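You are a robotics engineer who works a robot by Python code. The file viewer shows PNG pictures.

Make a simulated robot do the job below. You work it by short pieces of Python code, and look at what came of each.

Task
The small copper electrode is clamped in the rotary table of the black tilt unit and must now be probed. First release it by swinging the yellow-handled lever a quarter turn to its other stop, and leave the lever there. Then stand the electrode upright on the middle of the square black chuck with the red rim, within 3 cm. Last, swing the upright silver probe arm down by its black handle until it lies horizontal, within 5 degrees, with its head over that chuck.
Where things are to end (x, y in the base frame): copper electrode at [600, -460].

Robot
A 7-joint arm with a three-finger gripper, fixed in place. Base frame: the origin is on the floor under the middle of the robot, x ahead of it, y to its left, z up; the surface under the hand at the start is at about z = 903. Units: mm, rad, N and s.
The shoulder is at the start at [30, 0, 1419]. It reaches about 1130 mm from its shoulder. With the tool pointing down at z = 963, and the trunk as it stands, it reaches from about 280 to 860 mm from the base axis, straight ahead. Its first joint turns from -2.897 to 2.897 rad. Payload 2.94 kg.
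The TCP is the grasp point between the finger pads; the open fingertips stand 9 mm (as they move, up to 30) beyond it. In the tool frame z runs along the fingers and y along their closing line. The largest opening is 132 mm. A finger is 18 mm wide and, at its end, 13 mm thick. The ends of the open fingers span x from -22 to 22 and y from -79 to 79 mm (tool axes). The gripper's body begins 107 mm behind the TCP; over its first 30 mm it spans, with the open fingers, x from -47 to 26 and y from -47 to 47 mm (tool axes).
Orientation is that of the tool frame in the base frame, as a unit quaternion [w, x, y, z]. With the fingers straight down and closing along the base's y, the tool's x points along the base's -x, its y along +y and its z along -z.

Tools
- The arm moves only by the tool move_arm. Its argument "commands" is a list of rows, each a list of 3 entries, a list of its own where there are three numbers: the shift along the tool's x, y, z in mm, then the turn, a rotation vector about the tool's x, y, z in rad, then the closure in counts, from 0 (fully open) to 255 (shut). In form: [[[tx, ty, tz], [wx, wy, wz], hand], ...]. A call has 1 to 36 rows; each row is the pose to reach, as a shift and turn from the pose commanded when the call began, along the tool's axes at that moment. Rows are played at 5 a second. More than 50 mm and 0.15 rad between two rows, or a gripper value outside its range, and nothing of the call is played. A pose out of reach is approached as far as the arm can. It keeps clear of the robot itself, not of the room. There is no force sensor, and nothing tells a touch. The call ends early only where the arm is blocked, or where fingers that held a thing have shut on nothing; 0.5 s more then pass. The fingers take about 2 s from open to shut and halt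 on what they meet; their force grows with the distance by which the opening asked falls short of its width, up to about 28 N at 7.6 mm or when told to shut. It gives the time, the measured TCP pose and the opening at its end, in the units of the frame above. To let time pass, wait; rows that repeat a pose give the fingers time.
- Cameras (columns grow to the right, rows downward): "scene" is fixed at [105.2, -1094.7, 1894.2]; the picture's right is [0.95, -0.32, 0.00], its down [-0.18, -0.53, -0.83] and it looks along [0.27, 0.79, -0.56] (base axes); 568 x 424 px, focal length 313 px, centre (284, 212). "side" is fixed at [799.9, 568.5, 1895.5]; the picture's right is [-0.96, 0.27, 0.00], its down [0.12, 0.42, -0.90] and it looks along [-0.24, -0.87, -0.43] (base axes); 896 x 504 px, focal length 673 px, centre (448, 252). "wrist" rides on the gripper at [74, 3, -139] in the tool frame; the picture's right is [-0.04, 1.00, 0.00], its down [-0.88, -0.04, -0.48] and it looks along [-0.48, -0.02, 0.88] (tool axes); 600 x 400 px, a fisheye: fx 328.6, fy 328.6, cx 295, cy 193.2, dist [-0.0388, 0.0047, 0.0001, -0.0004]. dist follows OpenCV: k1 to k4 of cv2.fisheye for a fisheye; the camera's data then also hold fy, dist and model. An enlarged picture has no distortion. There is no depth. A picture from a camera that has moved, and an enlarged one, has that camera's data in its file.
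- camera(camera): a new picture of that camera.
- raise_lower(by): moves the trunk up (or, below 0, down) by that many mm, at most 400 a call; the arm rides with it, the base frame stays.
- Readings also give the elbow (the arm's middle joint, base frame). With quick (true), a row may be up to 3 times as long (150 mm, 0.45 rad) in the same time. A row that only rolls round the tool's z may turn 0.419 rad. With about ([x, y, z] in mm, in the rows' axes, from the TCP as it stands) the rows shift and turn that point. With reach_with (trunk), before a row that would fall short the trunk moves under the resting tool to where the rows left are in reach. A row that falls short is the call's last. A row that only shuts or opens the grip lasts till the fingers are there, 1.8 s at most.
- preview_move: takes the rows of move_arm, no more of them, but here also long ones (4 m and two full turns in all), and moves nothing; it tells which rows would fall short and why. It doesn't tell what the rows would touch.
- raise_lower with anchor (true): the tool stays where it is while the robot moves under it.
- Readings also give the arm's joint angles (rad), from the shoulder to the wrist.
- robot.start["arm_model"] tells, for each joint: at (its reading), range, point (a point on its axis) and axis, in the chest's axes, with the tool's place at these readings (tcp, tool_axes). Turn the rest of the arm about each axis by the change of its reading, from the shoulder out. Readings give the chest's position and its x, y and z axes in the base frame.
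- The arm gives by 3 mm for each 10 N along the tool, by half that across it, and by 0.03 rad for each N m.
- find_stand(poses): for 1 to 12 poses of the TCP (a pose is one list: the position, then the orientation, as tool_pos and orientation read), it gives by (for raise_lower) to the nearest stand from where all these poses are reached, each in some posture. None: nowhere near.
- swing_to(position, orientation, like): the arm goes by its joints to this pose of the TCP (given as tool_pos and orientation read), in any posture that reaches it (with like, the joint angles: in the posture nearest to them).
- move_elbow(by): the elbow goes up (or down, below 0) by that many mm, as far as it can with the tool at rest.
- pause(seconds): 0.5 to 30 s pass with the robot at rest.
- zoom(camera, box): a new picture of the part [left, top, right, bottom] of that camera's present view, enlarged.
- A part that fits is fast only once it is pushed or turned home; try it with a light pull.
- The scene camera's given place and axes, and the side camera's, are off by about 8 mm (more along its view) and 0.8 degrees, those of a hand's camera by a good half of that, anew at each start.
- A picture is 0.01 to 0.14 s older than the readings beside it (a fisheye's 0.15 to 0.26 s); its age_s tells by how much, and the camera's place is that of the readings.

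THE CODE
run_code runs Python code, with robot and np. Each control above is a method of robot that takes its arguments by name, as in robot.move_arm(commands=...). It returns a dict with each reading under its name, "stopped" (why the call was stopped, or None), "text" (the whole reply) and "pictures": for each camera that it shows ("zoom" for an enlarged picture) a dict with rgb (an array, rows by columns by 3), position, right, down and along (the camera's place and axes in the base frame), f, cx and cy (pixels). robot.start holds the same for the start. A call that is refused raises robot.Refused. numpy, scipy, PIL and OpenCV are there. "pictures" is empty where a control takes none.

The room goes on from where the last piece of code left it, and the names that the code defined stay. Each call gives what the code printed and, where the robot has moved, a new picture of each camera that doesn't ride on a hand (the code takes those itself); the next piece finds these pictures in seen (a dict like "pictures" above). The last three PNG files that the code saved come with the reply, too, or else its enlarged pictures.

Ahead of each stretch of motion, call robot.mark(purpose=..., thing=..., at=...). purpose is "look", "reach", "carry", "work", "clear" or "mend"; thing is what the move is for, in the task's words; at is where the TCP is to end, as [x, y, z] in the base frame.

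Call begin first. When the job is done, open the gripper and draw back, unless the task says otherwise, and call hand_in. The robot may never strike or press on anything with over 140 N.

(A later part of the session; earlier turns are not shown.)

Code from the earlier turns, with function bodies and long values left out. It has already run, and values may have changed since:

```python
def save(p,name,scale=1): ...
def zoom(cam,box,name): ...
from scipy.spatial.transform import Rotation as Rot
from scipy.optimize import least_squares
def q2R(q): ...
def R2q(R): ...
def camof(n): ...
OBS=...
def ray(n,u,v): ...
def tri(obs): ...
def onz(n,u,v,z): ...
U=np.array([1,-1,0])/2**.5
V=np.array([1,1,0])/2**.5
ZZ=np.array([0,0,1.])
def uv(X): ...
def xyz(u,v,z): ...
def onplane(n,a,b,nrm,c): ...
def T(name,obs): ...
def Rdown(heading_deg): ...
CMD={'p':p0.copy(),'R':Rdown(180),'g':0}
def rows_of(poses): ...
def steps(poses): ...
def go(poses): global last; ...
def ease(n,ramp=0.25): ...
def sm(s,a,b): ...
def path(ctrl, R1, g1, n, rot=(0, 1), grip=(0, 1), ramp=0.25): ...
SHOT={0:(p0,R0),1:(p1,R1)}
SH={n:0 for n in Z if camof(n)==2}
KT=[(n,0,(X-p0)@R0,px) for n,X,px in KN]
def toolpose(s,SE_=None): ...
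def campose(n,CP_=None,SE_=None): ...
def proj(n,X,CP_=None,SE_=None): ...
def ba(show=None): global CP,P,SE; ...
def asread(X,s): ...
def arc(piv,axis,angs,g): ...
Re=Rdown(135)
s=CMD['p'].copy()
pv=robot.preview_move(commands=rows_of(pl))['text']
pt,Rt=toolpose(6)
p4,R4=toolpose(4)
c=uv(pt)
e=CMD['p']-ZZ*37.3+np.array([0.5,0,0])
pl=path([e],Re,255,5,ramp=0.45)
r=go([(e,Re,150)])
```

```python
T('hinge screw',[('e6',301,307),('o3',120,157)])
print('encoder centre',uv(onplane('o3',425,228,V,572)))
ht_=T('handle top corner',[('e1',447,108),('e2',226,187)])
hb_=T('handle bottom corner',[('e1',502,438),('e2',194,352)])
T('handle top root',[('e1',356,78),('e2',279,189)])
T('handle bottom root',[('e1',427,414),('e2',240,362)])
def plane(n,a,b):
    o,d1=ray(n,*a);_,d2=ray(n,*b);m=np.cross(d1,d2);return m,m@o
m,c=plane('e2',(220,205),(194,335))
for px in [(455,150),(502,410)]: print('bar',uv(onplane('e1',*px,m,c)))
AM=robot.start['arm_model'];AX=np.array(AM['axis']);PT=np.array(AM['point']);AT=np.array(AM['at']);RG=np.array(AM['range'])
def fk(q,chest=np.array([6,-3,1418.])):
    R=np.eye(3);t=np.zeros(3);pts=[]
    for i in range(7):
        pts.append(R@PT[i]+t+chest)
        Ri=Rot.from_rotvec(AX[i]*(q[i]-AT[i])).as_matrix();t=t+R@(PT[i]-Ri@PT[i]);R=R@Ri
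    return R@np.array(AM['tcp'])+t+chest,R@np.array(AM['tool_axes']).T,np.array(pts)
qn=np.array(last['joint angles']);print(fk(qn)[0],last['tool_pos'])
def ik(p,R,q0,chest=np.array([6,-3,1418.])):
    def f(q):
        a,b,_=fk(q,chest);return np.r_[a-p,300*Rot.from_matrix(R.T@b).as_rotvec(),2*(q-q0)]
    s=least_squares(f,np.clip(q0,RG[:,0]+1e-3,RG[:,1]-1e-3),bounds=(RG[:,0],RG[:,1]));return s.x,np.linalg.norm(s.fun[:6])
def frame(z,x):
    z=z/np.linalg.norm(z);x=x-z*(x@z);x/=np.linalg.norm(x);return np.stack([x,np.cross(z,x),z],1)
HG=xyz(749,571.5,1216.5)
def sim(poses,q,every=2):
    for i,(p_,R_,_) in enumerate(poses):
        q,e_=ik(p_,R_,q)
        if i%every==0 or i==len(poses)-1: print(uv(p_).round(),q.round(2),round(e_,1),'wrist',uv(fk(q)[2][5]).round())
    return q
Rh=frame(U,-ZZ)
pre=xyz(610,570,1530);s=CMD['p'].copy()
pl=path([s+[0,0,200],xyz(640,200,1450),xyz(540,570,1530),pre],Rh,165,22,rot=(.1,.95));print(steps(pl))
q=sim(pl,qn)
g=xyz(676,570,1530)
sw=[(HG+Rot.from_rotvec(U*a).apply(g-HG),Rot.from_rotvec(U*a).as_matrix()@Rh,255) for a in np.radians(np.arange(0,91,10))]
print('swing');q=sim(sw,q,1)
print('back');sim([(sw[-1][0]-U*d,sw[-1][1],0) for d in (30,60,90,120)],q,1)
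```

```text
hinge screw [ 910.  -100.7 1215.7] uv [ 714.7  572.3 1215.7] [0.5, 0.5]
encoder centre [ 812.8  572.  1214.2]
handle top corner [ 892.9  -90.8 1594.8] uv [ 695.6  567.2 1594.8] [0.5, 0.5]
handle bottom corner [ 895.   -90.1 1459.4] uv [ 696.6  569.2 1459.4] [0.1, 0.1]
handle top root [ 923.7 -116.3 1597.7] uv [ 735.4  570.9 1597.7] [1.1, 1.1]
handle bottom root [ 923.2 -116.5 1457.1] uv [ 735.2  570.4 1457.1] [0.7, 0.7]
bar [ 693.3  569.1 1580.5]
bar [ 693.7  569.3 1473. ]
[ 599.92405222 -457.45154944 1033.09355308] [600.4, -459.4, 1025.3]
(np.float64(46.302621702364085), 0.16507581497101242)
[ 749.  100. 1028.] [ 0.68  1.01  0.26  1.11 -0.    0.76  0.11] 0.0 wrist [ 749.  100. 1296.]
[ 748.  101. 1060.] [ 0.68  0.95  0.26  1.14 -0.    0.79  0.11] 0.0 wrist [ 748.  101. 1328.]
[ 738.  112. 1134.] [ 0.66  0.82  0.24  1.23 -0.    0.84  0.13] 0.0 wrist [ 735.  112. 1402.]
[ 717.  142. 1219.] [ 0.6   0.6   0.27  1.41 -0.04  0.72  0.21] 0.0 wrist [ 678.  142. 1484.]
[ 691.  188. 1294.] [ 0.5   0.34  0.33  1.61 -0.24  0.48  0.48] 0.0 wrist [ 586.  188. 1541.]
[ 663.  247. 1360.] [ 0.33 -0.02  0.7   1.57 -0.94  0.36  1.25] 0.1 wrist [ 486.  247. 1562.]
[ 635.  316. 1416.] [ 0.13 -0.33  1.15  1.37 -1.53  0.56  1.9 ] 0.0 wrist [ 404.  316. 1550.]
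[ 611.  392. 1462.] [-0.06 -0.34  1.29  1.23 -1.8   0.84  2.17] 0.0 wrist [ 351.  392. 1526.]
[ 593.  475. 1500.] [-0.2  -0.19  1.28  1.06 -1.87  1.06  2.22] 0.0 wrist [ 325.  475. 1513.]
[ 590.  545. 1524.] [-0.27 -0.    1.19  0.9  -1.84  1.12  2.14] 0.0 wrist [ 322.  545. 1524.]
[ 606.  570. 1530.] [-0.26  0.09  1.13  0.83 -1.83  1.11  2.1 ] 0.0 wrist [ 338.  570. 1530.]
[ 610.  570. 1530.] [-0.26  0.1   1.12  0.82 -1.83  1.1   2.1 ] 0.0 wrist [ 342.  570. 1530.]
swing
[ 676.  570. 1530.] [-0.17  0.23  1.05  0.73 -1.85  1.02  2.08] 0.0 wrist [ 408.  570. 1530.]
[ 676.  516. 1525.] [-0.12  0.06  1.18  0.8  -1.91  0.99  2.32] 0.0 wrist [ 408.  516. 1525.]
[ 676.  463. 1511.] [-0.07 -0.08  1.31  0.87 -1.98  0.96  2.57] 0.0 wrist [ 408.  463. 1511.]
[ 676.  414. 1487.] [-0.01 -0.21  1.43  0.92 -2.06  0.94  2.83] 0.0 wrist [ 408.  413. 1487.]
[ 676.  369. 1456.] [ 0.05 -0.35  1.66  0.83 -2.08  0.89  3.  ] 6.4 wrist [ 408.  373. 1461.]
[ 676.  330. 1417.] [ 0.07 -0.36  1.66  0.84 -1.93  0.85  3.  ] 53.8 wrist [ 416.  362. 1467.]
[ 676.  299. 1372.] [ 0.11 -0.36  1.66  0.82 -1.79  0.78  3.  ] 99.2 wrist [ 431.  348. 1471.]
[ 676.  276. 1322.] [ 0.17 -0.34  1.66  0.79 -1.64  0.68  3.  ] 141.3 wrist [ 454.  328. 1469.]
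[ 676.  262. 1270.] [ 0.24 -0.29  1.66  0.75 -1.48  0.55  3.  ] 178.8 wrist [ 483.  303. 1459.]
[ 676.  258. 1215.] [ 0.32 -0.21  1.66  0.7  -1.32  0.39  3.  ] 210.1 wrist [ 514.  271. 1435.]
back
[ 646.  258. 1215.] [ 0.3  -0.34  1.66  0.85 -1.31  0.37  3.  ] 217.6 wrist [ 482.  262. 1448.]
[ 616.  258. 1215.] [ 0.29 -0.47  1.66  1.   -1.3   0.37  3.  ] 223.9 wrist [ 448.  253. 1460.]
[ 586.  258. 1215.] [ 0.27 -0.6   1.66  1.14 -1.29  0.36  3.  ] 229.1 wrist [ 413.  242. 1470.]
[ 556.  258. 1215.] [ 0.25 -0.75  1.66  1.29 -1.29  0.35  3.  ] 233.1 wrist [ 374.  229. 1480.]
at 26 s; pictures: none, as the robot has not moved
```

```python
Rh=frame(U,ZZ)
pre=xyz(612,570,1530)
qg,e_=ik(pre,Rh,np.array([-0.26,0.1,1.12,0.82,-1.83,1.1,-1.04]));print(qg,e_)
s=CMD['p'].copy()
n=28
base=path([s+[0,0,220],xyz(690,150,1450),xyz(530,560,1530),pre],Rh,160,n,ramp=0.2)
ss=ease(n,0.2)
def trap(x,a,b,r=0.2):
    t=np.linspace(0,1,501);v=np.minimum(1,np.minimum(t,1-t)/r);c=np.cumsum(v);c/=c[-1];return np.interp((x-a)/(b-a),t,c)
Ea=Rot.from_matrix(fk(qn)[1].T@CMD['R']).as_rotvec();Eb=Rot.from_matrix(fk(qg)[1].T@Rh).as_rotvec()
Rmid=fk((qn+qg)/2)[1]
rv=Rot.from_matrix(CMD['R'].T@Rh).as_rotvec();rv2=rv-2*np.pi*rv/np.linalg.norm(rv)
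if Rot.from_matrix(Rmid.T@CMD['R']@Rot.from_rotvec(rv2/2).as_matrix()).magnitude()<Rot.from_matrix(Rmid.T@CMD['R']@Rot.from_rotvec(rv/2).as_matrix()).magnitude(): rv=rv2
pl=[(b[0],CMD['R']@Rot.from_rotvec(rv*trap(x,.06,1.0,.08)).as_matrix(),b[2]) for b,x in zip(base,ss)]
print(steps(pl));q=sim(pl,qn)
pl2=[]
for b,x in zip(base,ss):
    w=trap(x,.06,1.0,.08);pl2.append((b[0],fk(qn+(qg-qn)*w)[1]@Rot.from_rotvec(Ea*(1-w)+Eb*w).as_matrix(),b[2]))
print(steps(pl2));q=sim(pl2,qn)
sw=[(HG+Rot.from_rotvec(U*a).apply(g-HG),Rot.from_rotvec(U*a).as_matrix()@Rh,255) for a in np.radians(np.arange(0,91,15))]
print('swing');q=sim(sw,q,1)
print('back');bk=[(sw[-1][0]-U*d,sw[-1][1],0) for d in (50,100)];sim(bk,q,1)
print(robot.preview_move(commands=rows_of(pl2+sw+bk[1:]))['text'])
```

```text
[-0.25541995  0.10260002  1.1193352   0.8187298  -1.82769395  1.10183565 -1.04015145] 0.0001008931804982213
(np.float64(34.881300646284444), 0.160267895344207)
[ 749.  100. 1027.] [ 0.68  1.01  0.26  1.11 -0.    0.76  0.11] 0.0 wrist [ 749.  100. 1295.]
[ 749.  100. 1051.] [ 0.68  0.97  0.26  1.13 -0.    0.78  0.11] 0.0 wrist [ 749.  100. 1319.]
[ 746.  104. 1107.] [ 0.66  0.89  0.24  1.18 -0.05  0.84  0.12] 0.0 wrist [ 746.  113. 1374.]
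[ 738.  115. 1175.] [ 0.57  0.8   0.22  1.22 -0.3   0.95  0.15] 0.0 wrist [ 730.  179. 1435.]
[ 724.  137. 1240.] [ 0.45  0.72  0.21  1.26 -0.54  1.06  0.15] 0.0 wrist [ 696.  254. 1479.]
[ 707.  169. 1299.] [ 0.33  0.65  0.21  1.32 -0.75  1.16  0.12] 0.0 wrist [ 646.  327. 1506.]
[ 686.  211. 1350.] [ 0.2   0.6   0.22  1.38 -0.95  1.25  0.06] 0.0 wrist [ 587.  394. 1519.]
[ 665.  260. 1395.] [ 0.08  0.55  0.23  1.44 -1.13  1.33 -0.03] 0.0 wrist [ 523.  450. 1521.]
[ 643.  315. 1433.] [-0.04  0.52  0.24  1.5  -1.31  1.38 -0.14] 0.0 wrist [ 460.  491. 1517.]
[ 623.  374. 1464.] [-0.13  0.49  0.25  1.55 -1.48  1.4  -0.28] 0.0 wrist [ 403.  519. 1512.]
[ 605.  436. 1491.] [-0.21  0.47  0.25  1.6  -1.65  1.37 -0.45] 0.0 wrist [ 357.  535. 1511.]
[ 593.  500. 1513.] [-0.26  0.45  0.24  1.63 -1.81  1.29 -0.63] 0.0 wrist [ 328.  544. 1517.]
[ 595.  554. 1527.] [-0.27  0.47  0.21  1.6  -1.91  1.2  -0.78] 0.0 wrist [ 327.  558. 1527.]
[ 610.  570. 1530.] [-0.26  0.51  0.2   1.55 -1.92  1.17 -0.82] 0.0 wrist [ 342.  570. 1530.]
[ 612.  570. 1530.] [-0.26  0.51  0.19  1.54 -1.92  1.17 -0.82] 0.0 wrist [ 344.  570. 1530.]
(np.float64(34.881300646284444), 0.18310209052379556)
[ 749.  100. 1027.] [ 0.68  1.01  0.26  1.11 -0.    0.76  0.11] 0.0 wrist [ 749.  100. 1295.]
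[ 749.  100. 1051.] [ 0.68  0.97  0.26  1.13 -0.    0.78  0.11] 0.0 wrist [ 749.  100. 1319.]
[ 746.  104. 1107.] [ 0.67  0.88  0.24  1.18 -0.03  0.84  0.08] 0.0 wrist [ 745.  109. 1374.]
[ 738.  115. 1175.] [ 0.6   0.77  0.23  1.25 -0.19  0.89 -0.07] 0.0 wrist [ 727.  152. 1440.]
[ 724.  137. 1240.] [ 0.52  0.66  0.22  1.32 -0.36  0.92 -0.22] 0.0 wrist [ 692.  206. 1496.]
[ 707.  169. 1299.] [ 0.42  0.55  0.22  1.41 -0.54  0.94 -0.34] 0.0 wrist [ 644.  263. 1541.]
[ 686.  211. 1350.] [ 0.3   0.46  0.22  1.49 -0.72  0.95 -0.44] 0.0 wrist [ 585.  322. 1573.]
[ 665.  260. 1395.] [ 0.17  0.38  0.23  1.55 -0.92  0.98 -0.51] 0.0 wrist [ 522.  376. 1590.]
[ 643.  315. 1433.] [ 0.04  0.34  0.24  1.6  -1.12  1.01 -0.57] 0.0 wrist [ 460.  424. 1595.]
[ 623.  374. 1464.] [-0.08  0.32  0.25  1.63 -1.32  1.05 -0.63] 0.0 wrist [ 404.  465. 1588.]
[ 605.  436. 1491.] [-0.17  0.33  0.27  1.64 -1.54  1.1  -0.68] 0.0 wrist [ 358.  499. 1572.]
[ 593.  500. 1513.] [-0.24  0.37  0.28  1.62 -1.76  1.15 -0.74] 0.0 wrist [ 328.  529. 1548.]
[ 595.  554. 1527.] [-0.27  0.43  0.28  1.56 -1.9   1.18 -0.8 ] 0.0 wrist [ 327.  556. 1531.]
[ 610.  570. 1530.] [-0.26  0.48  0.26  1.51 -1.92  1.17 -0.82] 0.0 wrist [ 342.  570. 1530.]
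[ 612.  570. 1530.] [-0.26  0.48  0.26  1.5  -1.92  1.16 -0.83] 0.0 wrist [ 344.  570. 1530.]
swing
[ 676.  570. 1530.] [-0.17  0.57  0.23  1.4  -1.96  1.08 -0.85] 0.0 wrist [ 408.  570. 1530.]
[ 676.  489. 1519.] [-0.1   0.41  0.32  1.57 -2.07  1.08 -0.45] 0.0 wrist [ 408.  489. 1519.]
[ 676.  414. 1487.] [-0.01  0.3   0.43  1.7  -2.21  1.09 -0.03] 0.0 wrist [ 408.  414. 1487.]
[ 676.  349. 1437.] [ 0.08  0.26  0.53  1.78 -2.35  1.15  0.39] 0.0 wrist [ 408.  349. 1437.]
[ 676.  299. 1372.] [ 0.16  0.29  0.64  1.79 -2.47  1.24  0.8 ] 0.0 wrist [ 408.  299. 1372.]
[ 676.  268. 1296.] [ 0.22  0.39  0.74  1.74 -2.56  1.34  1.16] 0.0 wrist [ 408.  268. 1296.]
[ 676.  258. 1215.] [ 0.24  0.55  0.82  1.62 -2.59  1.43  1.49] 0.0 wrist [ 408.  258. 1215.]
back
[ 626.  258. 1215.] [ 0.17  0.49  0.87  1.7  -2.53  1.5   1.52] 0.0 wrist [ 358.  258. 1215.]
[ 576.  258. 1215.] [ 0.09  0.45  0.91  1.78 -2.45  1.56  1.57] 0.0 wrist [ 308.  258. 1215.]
would fall short: row 29, 30, 31, 32, 33, 34 (row 29: the arm is stretched; short by 52.0 mm and 5.044 rad; another posture of the arm reaches the last pose; with reach_with the robot looks for a place from which the rows are in reach)
at 26 s; pictures: scene, side
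```

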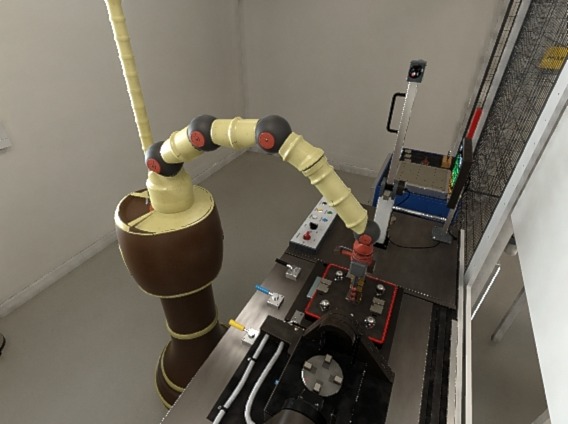

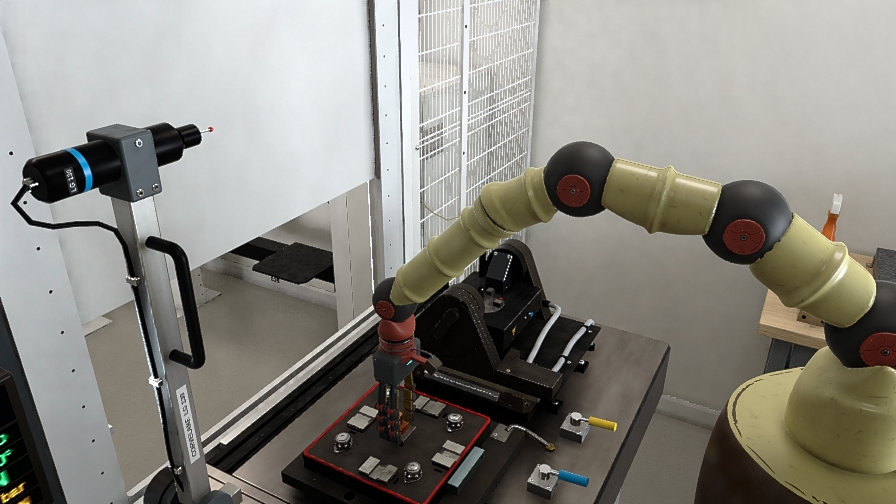

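```python
def rows_of(poses):
    out=[];prev=np.zeros(3)
    for p,R,g in poses:
        w=Rot.from_matrix(CMD['R'].T@R).as_rotvec();m=np.linalg.norm(w)
        if m>1:
            w2=w-2*np.pi*w/m
            if np.linalg.norm(w2-prev)<np.linalg.norm(w-prev): w=w2
        prev=w;out.append([((np.asarray(p)-CMD['p'])@CMD['R']).round(3).tolist(),w.round(5).tolist(),int(round(g))])
    return out
n=30
pre=xyz(615,570,1530)
base=path([s+[0,0,220],xyz(690,150,1450),xyz(530,565,1530),pre],Rh,160,n,ramp=0.17);ss=ease(n,0.17)
pl=[(b[0],CMD['R']@Rot.from_rotvec(rv*trap(x,.06,1.0,.08)).as_matrix(),b[2]) for b,x in zip(base,ss)]
print(steps(pl),Rot.from_matrix(pl[-1][1].T@Rh).magnitude())
print(robot.preview_move(commands=rows_of(pl+sw[::2]+bk[1:]))['text'])
```

```text
(np.float64(31.45428701846068), 0.14448393595424766) 1.5351426540346266e-16
every row is in reach
at 26 s; pictures: scene, side
```

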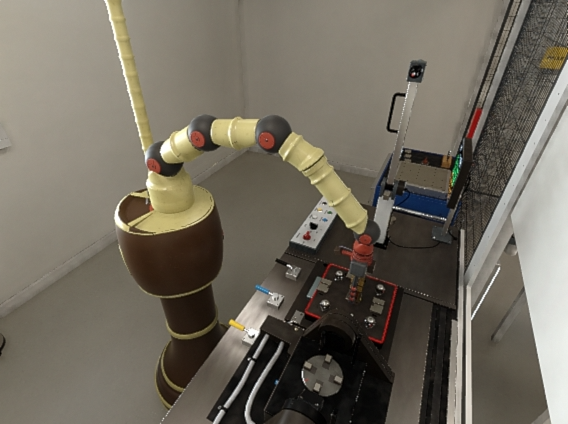

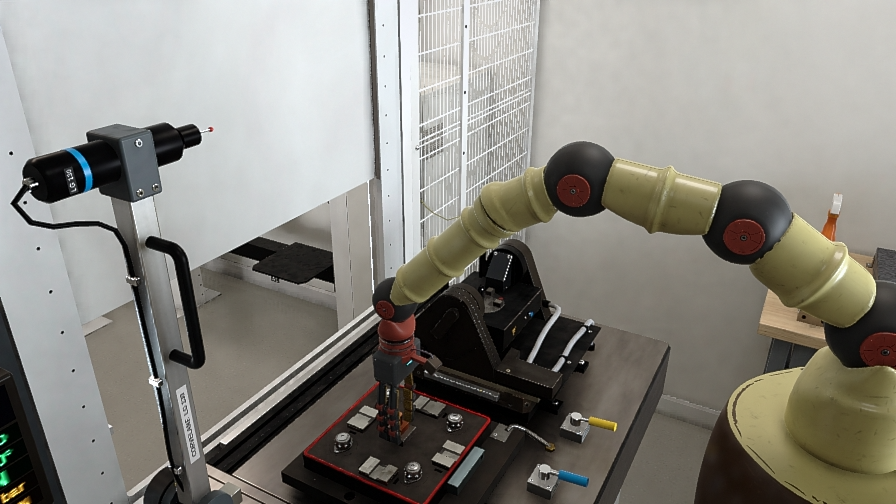

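```python
pl=[(p_,R_,150) for p_,R_,_ in pl]
robot.mark(purpose='reach',thing='black handle of the probe arm',at=xyz(678,570,1530).tolist())
r=go(pl)
SHOT[8]=(np.array(r['tool_pos']),q2R(r['orientation']));SH['p1']=8
zoom('side',[120,220,320,390],'p2');zoom('wrist',[165,0,425,260],'p1');zoom('scene',[345,75,425,145],'p3')
print(uv(r['tool_pos']))
```

```text
t: 33.6
tool_pos: [839.6, -33.0, 1530.4]
orientation: [0.271, 0.651, -0.271, 0.655]
finger_gap: 54.5
joint angles: [-0.248, 0.48, 0.237, 1.527, -1.932, 1.164, -0.812]
elbow: [302.5, 67.0, 1759.4]
joints allow a turn about the tool's z of: [3.84, -2.094]
trunk travel left (down, up): [-483.0, 57.0]
chest position: [7.8, 2.5, 1418.1]
chest axes: [[1.0, 0.0, -0.0056], [0.0, 1.0, -0.0017], [0.0056, 0.0017, 1.0]]
stopped None err [ 1.7 -1.2  0.4] [-0.0014  0.0052  0.0022]
p2 (504, 896, 3) {'position': array([ 799.9,  568.5, 1895.5]), 'right': array([-0.963 ,  0.2693,  0.    ]), 'down': array([ 0.117 ,  0.4183, -0.9008]), 'along': array([-0.2426, -0.8675, -0.4343]), 'f': 1994.7, 'cx': 1124.0, 'cy': 94.9, 'age_s': 0.065}
p1 (600, 600, 3) {'position': array([ 738.1,   63.5, 1602.9]), 'right': array([-0.706 , -0.7067, -0.0463]), 'down': array([-0.3048,  0.3621, -0.8809]), 'along': array([ 0.6393, -0.6079, -0.4711]), 'f': 609.9, 'cx': 299.8, 'cy': 455.7, 'age_s': 0.174}
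p3 (424, 568, 3) {'position': array([  105.2, -1094.7,  1894.2]), 'right': array([ 0.9474, -0.3201,  0.    ]), 'down': array([-0.1782, -0.5274, -0.8307]), 'along': array([ 0.2659,  0.787 , -0.5567]), 'f': 1894.6, 'cx': -327.8, 'cy': 829.8, 'age_s': 0.08}
[ 617.   570.4 1530.4]
at 34 s; pictures: scene, side, p2.png, p1.png, p3.png
```

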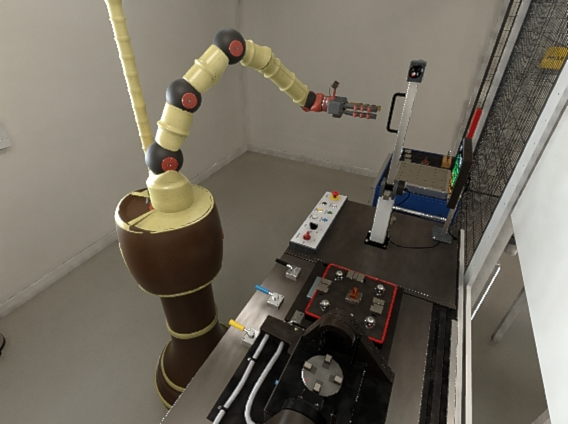

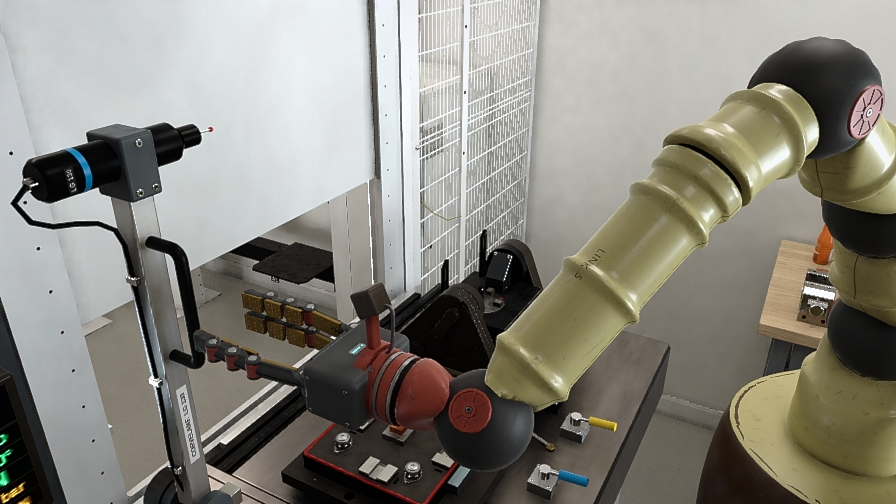

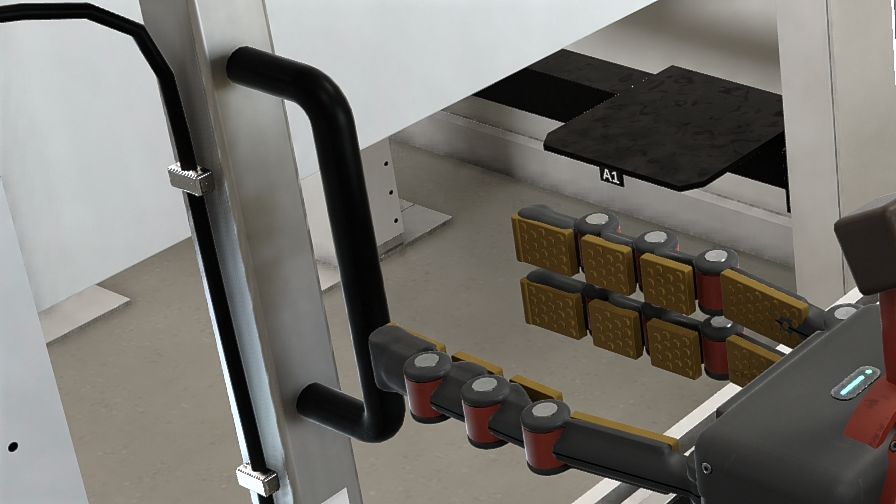

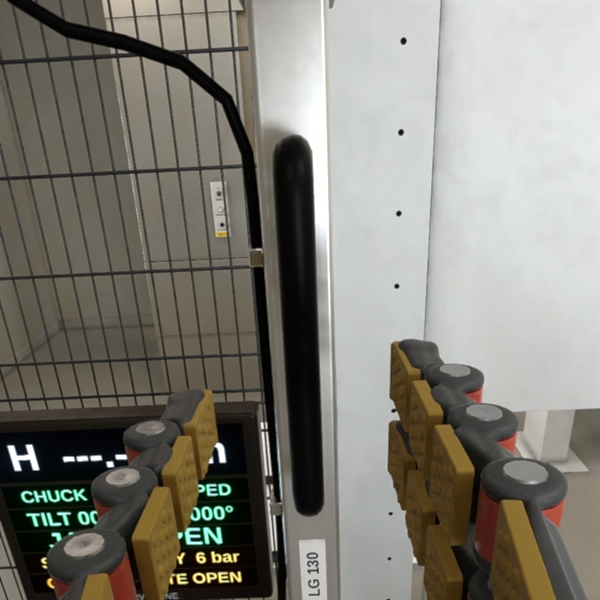

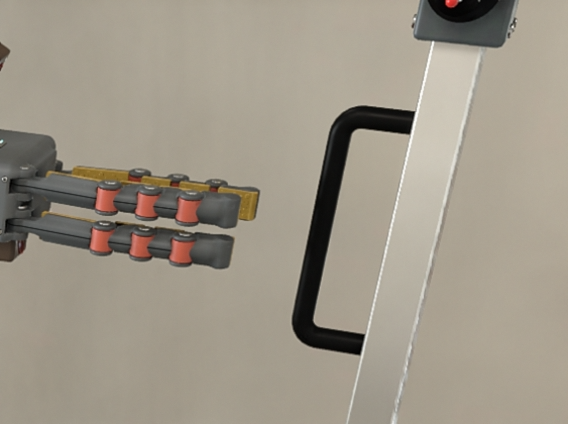

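```python
pt,Rt=toolpose(8)
for n_,t,px in [('p2',(22,27.2,29.5),(512,217)),('p2',(-22,27.2,29.5),(526,321)),('p3',(9,-27.2,29.5),(259,191)),('p3',(-9,-27.2,29.5),(255,221))]:
    print(n_,proj(n_,pt+Rt@np.array(t)).round(1),px);KT.append((n_,8,t,px))
OBS['lab']=[('e4',455,247)]
del OBS['lab']
OBS['hs']=[('e6',301,307),('o3',120,157)]
ba(['cc','ball','sb1','sb2','hs','pb1','pb2','pb3'])
pt,Rt=toolpose(8);print('tcp',uv(pt),'cmd',uv(CMD['p']))
m,c=plane('p3',(340,140),(305,315))
for px in [(296,200),(309,480)]: print('bar',uv(onplane('p1',*px,m,c)))
for px in [(455,150),(502,410)]: print('bar',uv(onplane('e1',*px,m,c)))
SH['p4']=8;zoom('wrist',[140,160,300,290],'p4')
```

```text
p2 [502.9 207.6] (512, 217)
p2 [517.9 314.4] (526, 321)
p3 [259.6 186.1] (259, 191)
p3 [254.6 213.8] (255, 221)
[[-2.6095  0.5958 -5.7506 -0.0152  0.0115 -0.0049]
 [ 1.0645  0.6627 -6.5563 -0.0043  0.0048 -0.0065]
 [ 1.4925 -2.7911 -6.6363  0.0013 -0.0028 -0.    ]]
[[-0.1589 -0.4585  1.024  -0.0001  0.0005  0.0006]
 [ 2.5868 -0.1756  0.2703  0.0003 -0.0007 -0.0003]
 [ 1.1653  0.1571  0.7279  0.0001 -0.0002 -0.0001]
 [ 0.0712  0.0657  0.0011  0.     -0.      0.    ]
 [-0.7312  0.0145 -0.8707 -0.0007  0.0004  0.0019]
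 [ 0.      0.     -0.      0.     -0.     -0.    ]
 [-1.1298  0.5153  0.1901  0.0001  0.0003 -0.0011]
 [-0.     -0.     -0.      0.     -0.     -0.    ]
 [-0.59   -0.4795 -2.2305  0.0002 -0.0001 -0.0007]]
cc [ 602.2 -458.2  977. ] [749.8 101.8 977. ] [[-0.8, 0.8], [-1.0, -0.1], [0.1, 0.2]]
ball [ 854.9 -205.7 1689. ] [ 750.  459. 1689.] [[0.8, -1.6], [0.3, 0.6]]
sb1 [ 882.5 -160.4 1202.1] [ 737.4  510.6 1202.1] [[-1.0, -0.3], [-0.5, -0.1], [-0.2, -0.0]]
sb2 [ 899.  -177.2 1202.3] [ 761.   510.4 1202.3] [[0.0, 1.2], [0.8, 0.3], [-0.0, -0.1]]
hs [ 910.6 -100.  1216.4] [ 714.6  573.1 1216.4] [[0.0, -1.1], [0.3, -0.3]]
pb1 [ 878.4 -121.1  916.7] [706.7 535.5 916.7] [[-0.3, 0.2], [-0.0, 0.4]]
pb2 [ 938.8 -182.6  917.4] [793.  534.7 917.4] [[-0.1, 0.1], [-0.0, 0.1]]
pb3 [932.  -65.5 918. ] [705.3 612.7 918. ] [[-0.1, 0.1], [-0.0, 0.2]]
tcp [ 616.9  569.6 1528.2] cmd [ 615.  570. 1530.]
bar [ 694.3  567.1 1585.6]
bar [ 694.9  567.2 1475.9]
bar [ 694.   570.1 1581.7]
bar [ 694.5  570.2 1473.9]
p4 (600, 600, 3) {'position': array([ 738.1,   63.5, 1602.9]), 'right': array([-0.706 , -0.7067, -0.0463]), 'down': array([-0.3048,  0.3621, -0.8809]), 'along': array([ 0.6393, -0.6079, -0.4711]), 'f': 1090.1, 'cx': 582.8, 'cy': 178.1, 'age_s': 0.174}
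at 34 s; pictures: p4.png
```

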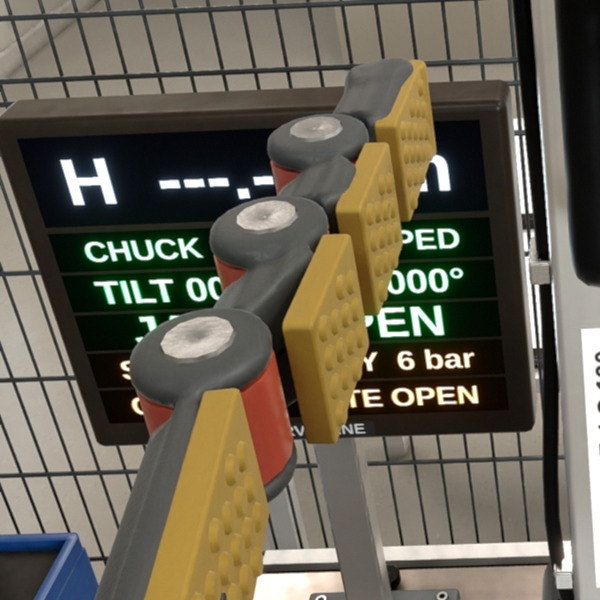

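```python
gH=CMD['p']+U*60.5-V*0.7
pl=path([gH],Rh,185,5)
robot.mark(purpose='reach',thing='black handle of the probe arm',at=gH.tolist())
r=go(pl+[(gH,Rh,255)])
SHOT[9]=(np.array(r['tool_pos']),q2R(r['orientation']));SH['q1']=9
zoom('side',[120,220,320,390],'q2');zoom('wrist',[165,0,425,260],'q1');zoom('scene',[345,75,425,145],'q3')
print(uv(r['tool_pos']))
```

```text
t: 36.1
tool_pos: [882.2, -76.0, 1529.2]
orientation: [0.273, 0.653, -0.272, 0.652]
finger_gap: 13.7
joint angles: [-0.171, 0.557, 0.209, 1.422, -1.957, 1.086, -0.853]
elbow: [329.2, 49.3, 1739.9]
joints allow a turn about the tool's z of: [3.84, -2.094]
trunk travel left (down, up): [-483.0, 57.0]
chest position: [8.7, 1.5, 1417.8]
chest axes: [[1.0, -0.0001, -0.0061], [0.0001, 1.0, -0.0013], [0.0061, 0.0013, 1.0]]
stopped None err [ 2.  -0.9 -0.8] [-0.0058 -0.0008 -0.0018]
q2 (504, 896, 3) {'position': array([ 799.9,  568.5, 1895.5]), 'right': array([-0.963 ,  0.2693,  0.    ]), 'down': array([ 0.117 ,  0.4183, -0.9008]), 'along': array([-0.2426, -0.8675, -0.4343]), 'f': 1994.7, 'cx': 1124.0, 'cy': 94.9, 'age_s': 0.084}
q1 (600, 600, 3) {'position': array([ 782.8,   19.9, 1605.5]), 'right': array([-0.7098, -0.7032, -0.04  ]), 'down': array([-0.3118,  0.3646, -0.8774]), 'along': array([ 0.6316, -0.6104, -0.4781]), 'f': 609.9, 'cx': 299.8, 'cy': 455.7, 'age_s': 0.16}
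q3 (424, 568, 3) {'position': array([  105.2, -1094.7,  1894.2]), 'right': array([ 0.9474, -0.3201,  0.    ]), 'down': array([-0.1782, -0.5274, -0.8307]), 'along': array([ 0.2659,  0.787 , -0.5567]), 'f': 1894.6, 'cx': -327.8, 'cy': 829.8, 'age_s': 0.1}
[ 677.5  570.1 1529.2]
at 36 s; pictures: scene, side, q2.png, q1.png, q3.png
```

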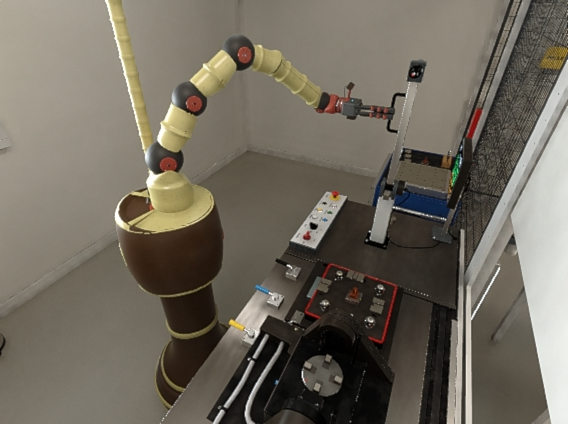

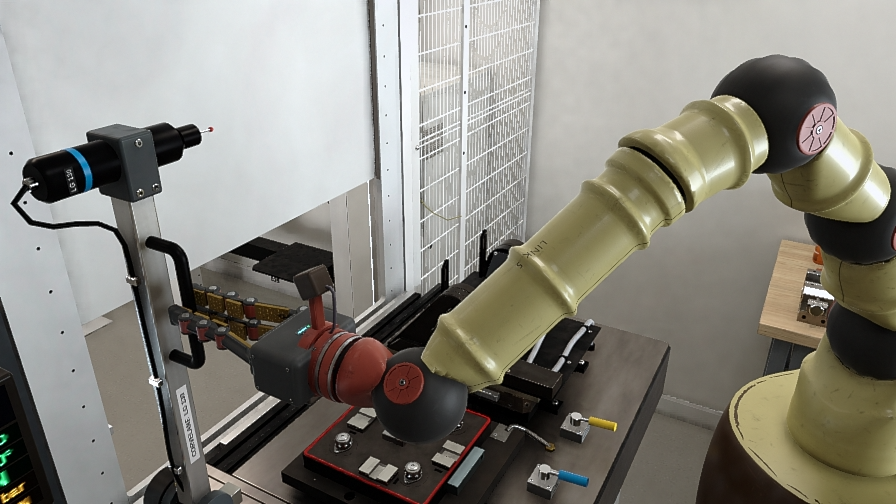

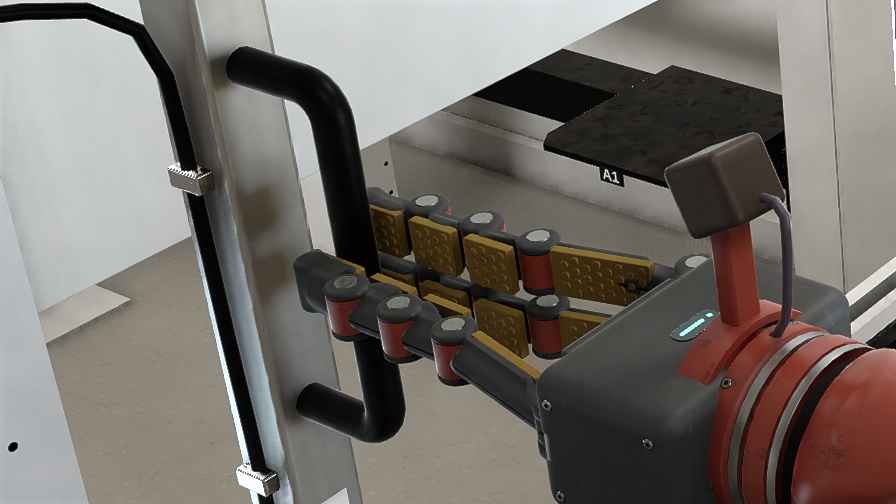

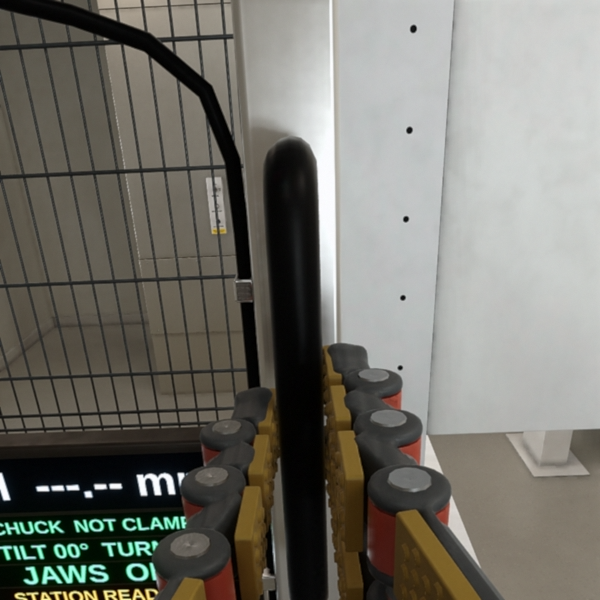

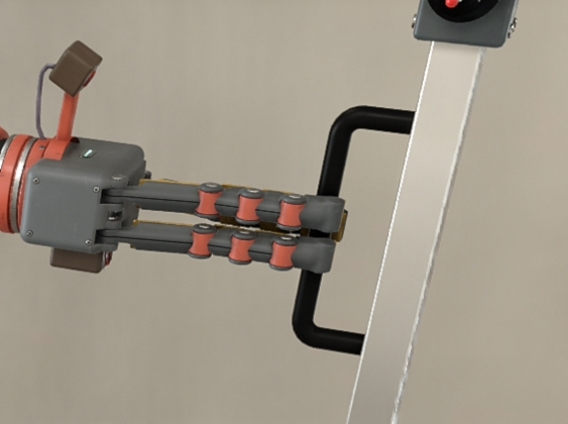

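```python
HG=xyz(749,570.5,1217.3)
pl=arc(HG,U,ease(26,0.28)*np.radians(89.5),255);print(steps(pl),uv(pl[-1][0]))
pv=robot.preview_move(commands=rows_of(pl))['text'];print(pv)
assert 'every row' in pv
robot.mark(purpose='work',thing='probe arm',at=pl[-1][0].tolist())
r=go(pl)
SHOT[10]=(np.array(r['tool_pos']),q2R(r['orientation']));SH['r1']=10
zoom('side',[140,260,480,504],'r2');zoom('wrist',[165,0,425,260],'r1');zoom('scene',[310,150,430,320],'r3')
print(uv(r['tool_pos']))
```

```text
(np.float64(25.61151349906442), 0.0819267314965882) [ 675.5  257.8 1218.8]
every row is in reach
t: 41.5
tool_pos: [663.2, -294.4, 1221.5]
orientation: [-0.27, 0.274, -0.651, 0.654]
finger_gap: 13.7
joint angles: [0.243, 0.517, 0.824, 1.634, -2.599, 1.433, 1.482]
elbow: [357.2, -81.2, 1626.7]
joints allow a turn about the tool's z of: [1.571, -4.538]
trunk travel left (down, up): [-483.0, 57.0]
chest position: [8.4, 1.8, 1417.3]
chest axes: [[1.0, 0.0, -0.0059], [0.0, 1.0, -0.0006], [0.0059, 0.0006, 1.0]]
stopped None err [3.3 1.  2.7] [ 0.0018 -0.0045  0.0019]
r2 (504, 896, 3) {'position': array([ 799.9,  568.5, 1895.5]), 'right': array([-0.963 ,  0.2693,  0.    ]), 'down': array([ 0.117 ,  0.4183, -0.9008]), 'along': array([-0.2426, -0.8675, -0.4343]), 'f': 1389.8, 'cx': 733.0, 'cy': -16.5, 'age_s': 0.07}
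r1 (600, 600, 3) {'position': array([ 511.3, -249.8, 1218.8]), 'right': array([ 0.0283,  0.0269, -0.9992]), 'down': array([0.2789, 0.9598, 0.0338]), 'along': array([ 0.96  , -0.2797,  0.0197]), 'f': 609.9, 'cx': 299.8, 'cy': 455.7, 'age_s': 0.179}
r3 (424, 568, 3) {'position': array([  105.2, -1094.7,  1894.2]), 'right': array([ 0.9474, -0.3201,  0.    ]), 'down': array([-0.1782, -0.5274, -0.8307]), 'along': array([ 0.2659,  0.787 , -0.5567]), 'f': 780.1, 'cx': 69.5, 'cy': 154.6, 'age_s': 0.085}
[ 677.1  260.8 1221.5]
at 42 s; pictures: scene, side, r2.png, r1.png, r3.png
```

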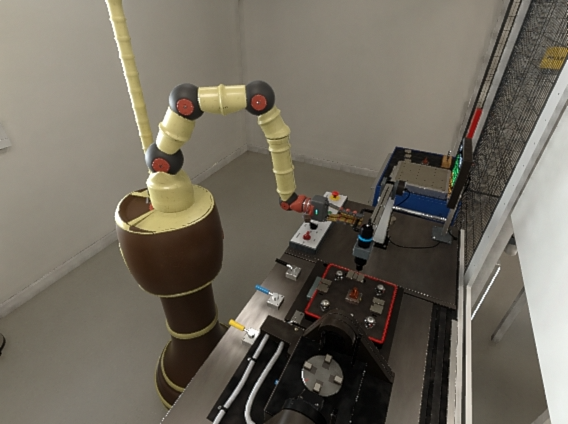

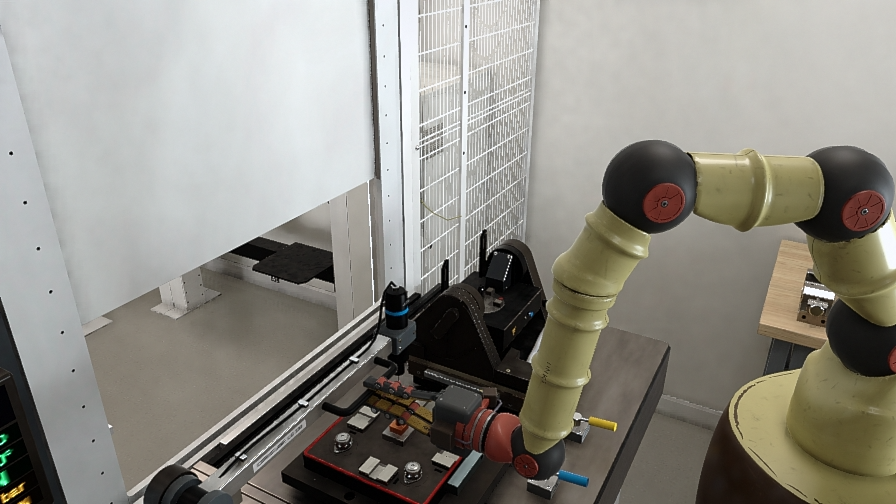

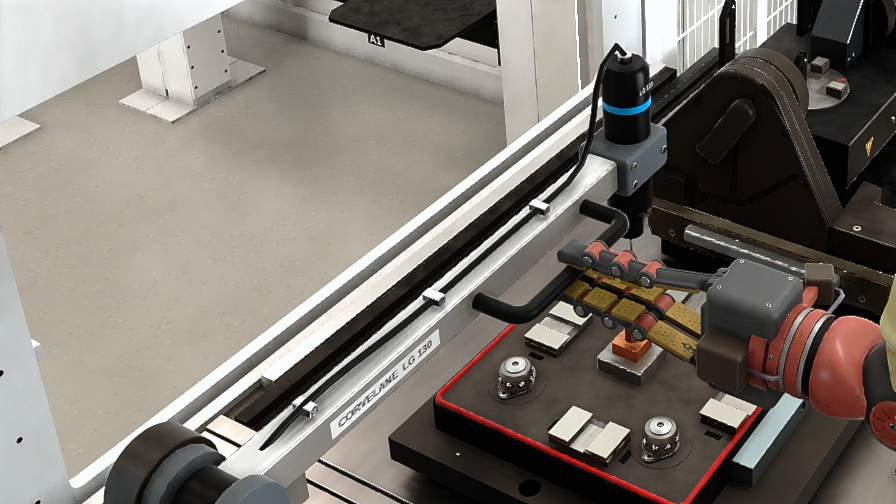

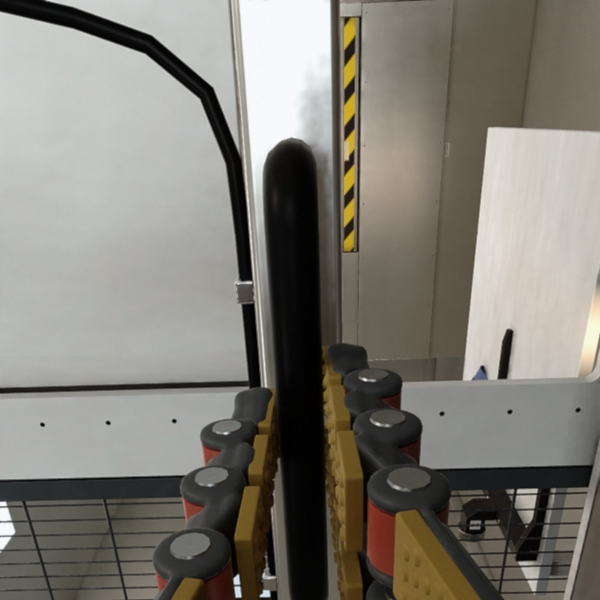

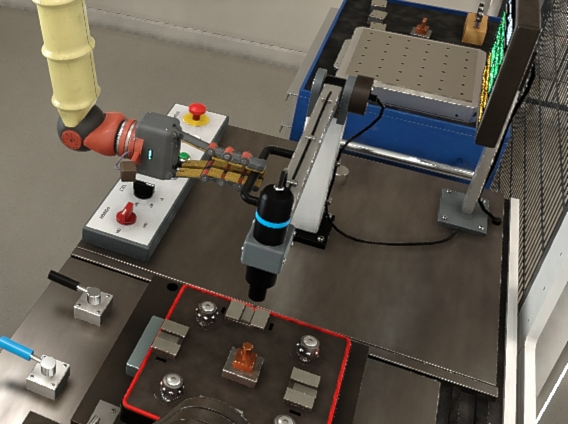

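```python
hz=uv(P['hs'])
for px in [(584,207),(478,302)]:
    a=uv(onplane('r2',*px,U,735.3));print(a,'deg above horizontal',np.degrees(np.arctan2(a[2]-hz[2],hz[1]-a[1])).round(2))
e=CMD['p']-U*120+ZZ*40
pl=path([CMD['p']-U*70,e],CMD['R'],0,7,grip=(0.1,1))
print(robot.preview_move(commands=rows_of(pl))['text'])
```

```text
[ 735.3  190.3 1218.9] deg above horizontal 0.37
[ 735.3  330.6 1217.4] deg above horizontal 0.24
every row is in reach
at 42 s; pictures: scene, side
```

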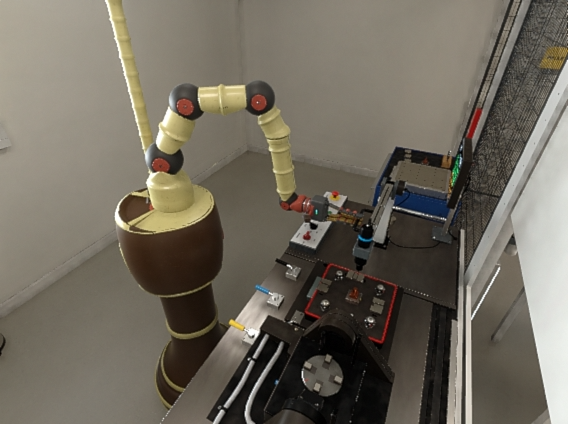

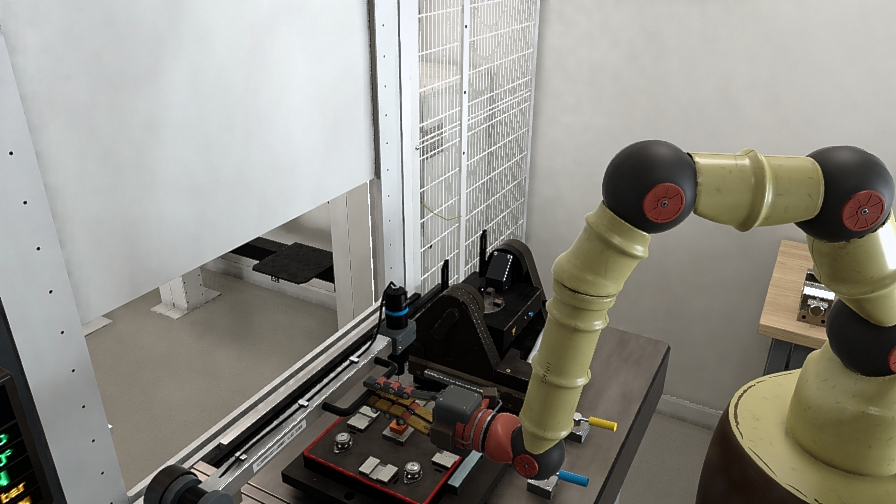

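```python
s=CMD['p'].copy();e=s-U*125+ZZ*70+V*30
robot.mark(purpose='clear',thing='black handle of the probe arm',at=e.tolist())
CMD['g']=170
pl=[(s,CMD['R'],170)]+path([s-U*60,s-U*100,e],CMD['R'],0,8,grip=(0.0,0.9))
print(steps(pl));pv=robot.preview_move(commands=rows_of(pl))['text'];assert 'every row' in pv
r=go(pl)
zoom('side',[345,330,465,450],'s1');zoom('scene',[325,225,395,310],'s2');zoom('scene',[215,180,365,360],'s3')
```

```text
(np.float64(26.59722601391478), 1.2741918109215355e-16)
t: 45.3
tool_pos: [593.7, -185.4, 1288.6]
orientation: [-0.269, 0.274, -0.65, 0.656]
finger_gap: 132.0
joint angles: [-0.005, 0.325, 0.763, 1.962, -2.354, 1.513, 1.499]
elbow: [318.3, -0.3, 1699.3]
joints allow a turn about the tool's z of: [1.571, -4.538]
trunk travel left (down, up): [-483.0, 57.0]
chest position: [6.1, 1.1, 1419.2]
chest axes: [[1.0, 0.0, -0.0043], [0.0, 1.0, -0.0006], [0.0043, 0.0006, 1.0]]
stopped None err [ 0.9  0.4 -0.2] [ 0.0051 -0.0026 -0.0011]
s1 (504, 896, 3) {'position': array([ 799.9,  568.5, 1895.5]), 'right': array([-0.963 ,  0.2693,  0.    ]), 'down': array([ 0.117 ,  0.4183, -0.9008]), 'along': array([-0.2426, -0.8675, -0.4343]), 'f': 2825.8, 'cx': 628.6, 'cy': -327.6, 'age_s': 0.091}
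s2 (424, 568, 3) {'position': array([  105.2, -1094.7,  1894.2]), 'right': array([ 0.9474, -0.3201,  0.    ]), 'down': array([-0.1782, -0.5274, -0.8307]), 'along': array([ 0.2659,  0.787 , -0.5567]), 'f': 1560.3, 'cx': -95.1, 'cy': -64.8, 'age_s': 0.039}
s3 (424, 568, 3) {'position': array([  105.2, -1094.7,  1894.2]), 'right': array([ 0.9474, -0.3201,  0.    ]), 'down': array([-0.1782, -0.5274, -0.8307]), 'along': array([ 0.2659,  0.787 , -0.5567]), 'f': 736.8, 'cx': 269.9, 'cy': 75.4, 'age_s': 0.039}
at 45 s; pictures: scene, side, s1.png, s2.png, s3.png
```

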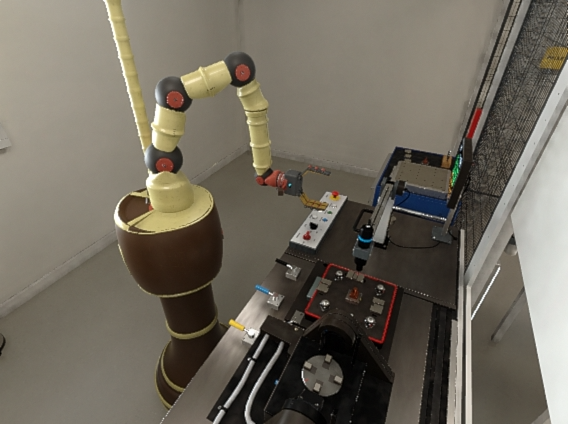

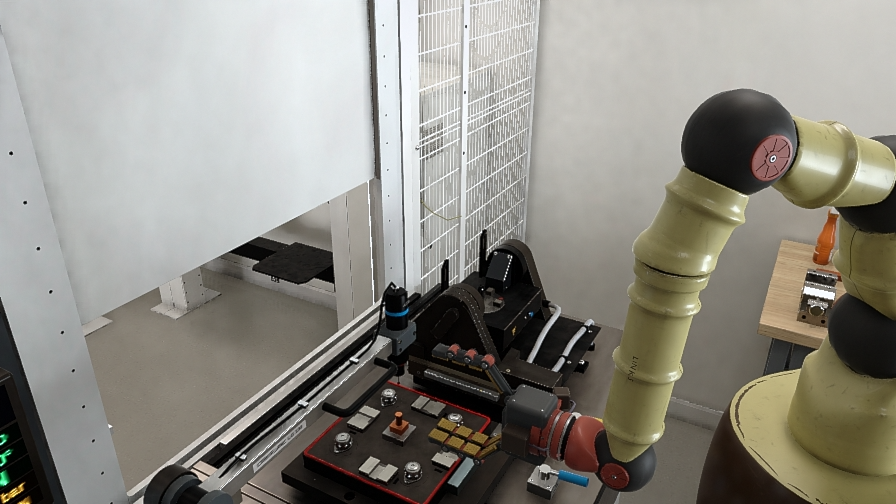

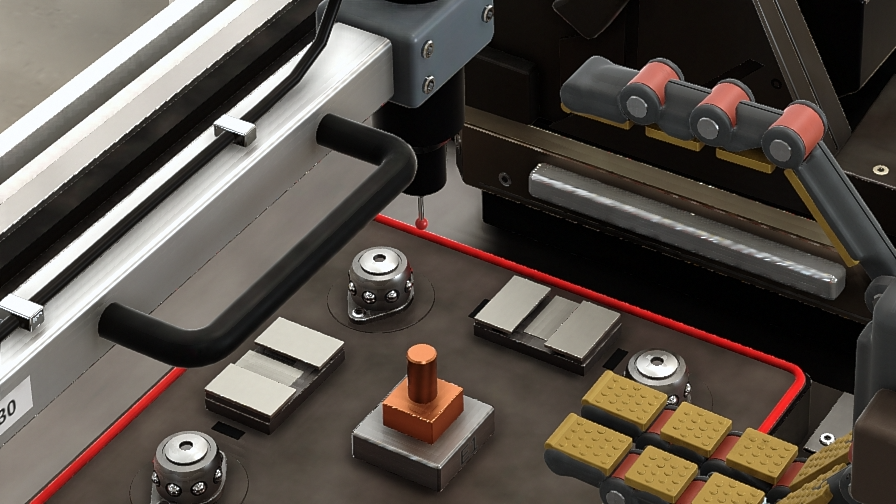

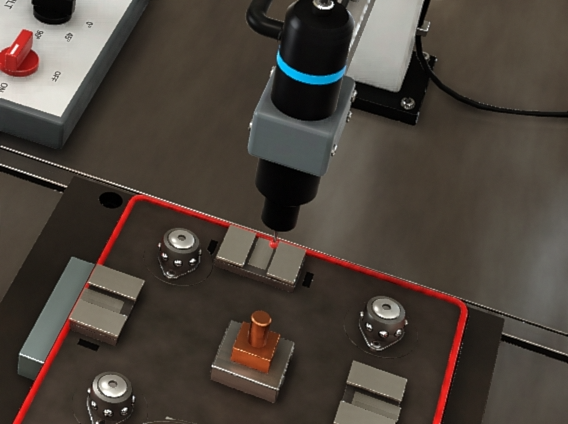

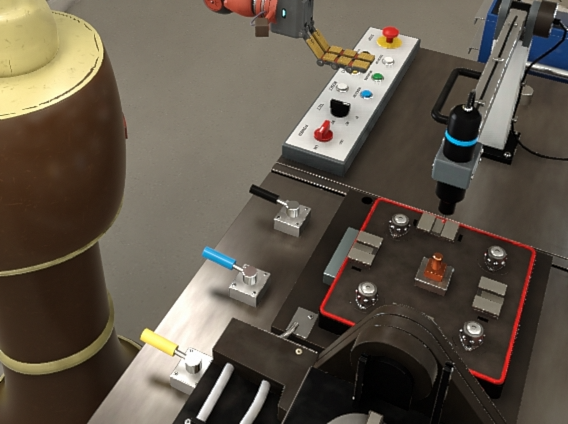

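```python
T('pin top',[('s1',422,353),('s2',261,317)]);T('probe ball',[('s1',422,224),('s2',273,245)])
a=uv(onplane('s1',327,131,U,735.3));print('arm deg',np.degrees(np.arctan2(a[2]-hz[2],hz[1]-a[1])).round(2))
d_=uv(onz('s3',144,335,953)-P['hub']);print('lever',np.degrees(np.arctan2(-d_[0],-d_[1])))
```

```text
pin top [ 603.4 -458.8 1032.1] uv [ 751.1  102.2 1032.1] [0.3, 0.3]
probe ball [ 601.4 -458.6 1105.9] uv [ 749.5  101.  1105.9] [0.1, 0.1]
arm deg -0.01
lever 89.10910872560606
at 45 s; pictures: none, as the robot has not moved
```

Request:
hand_in()

```text
Handed in.
```

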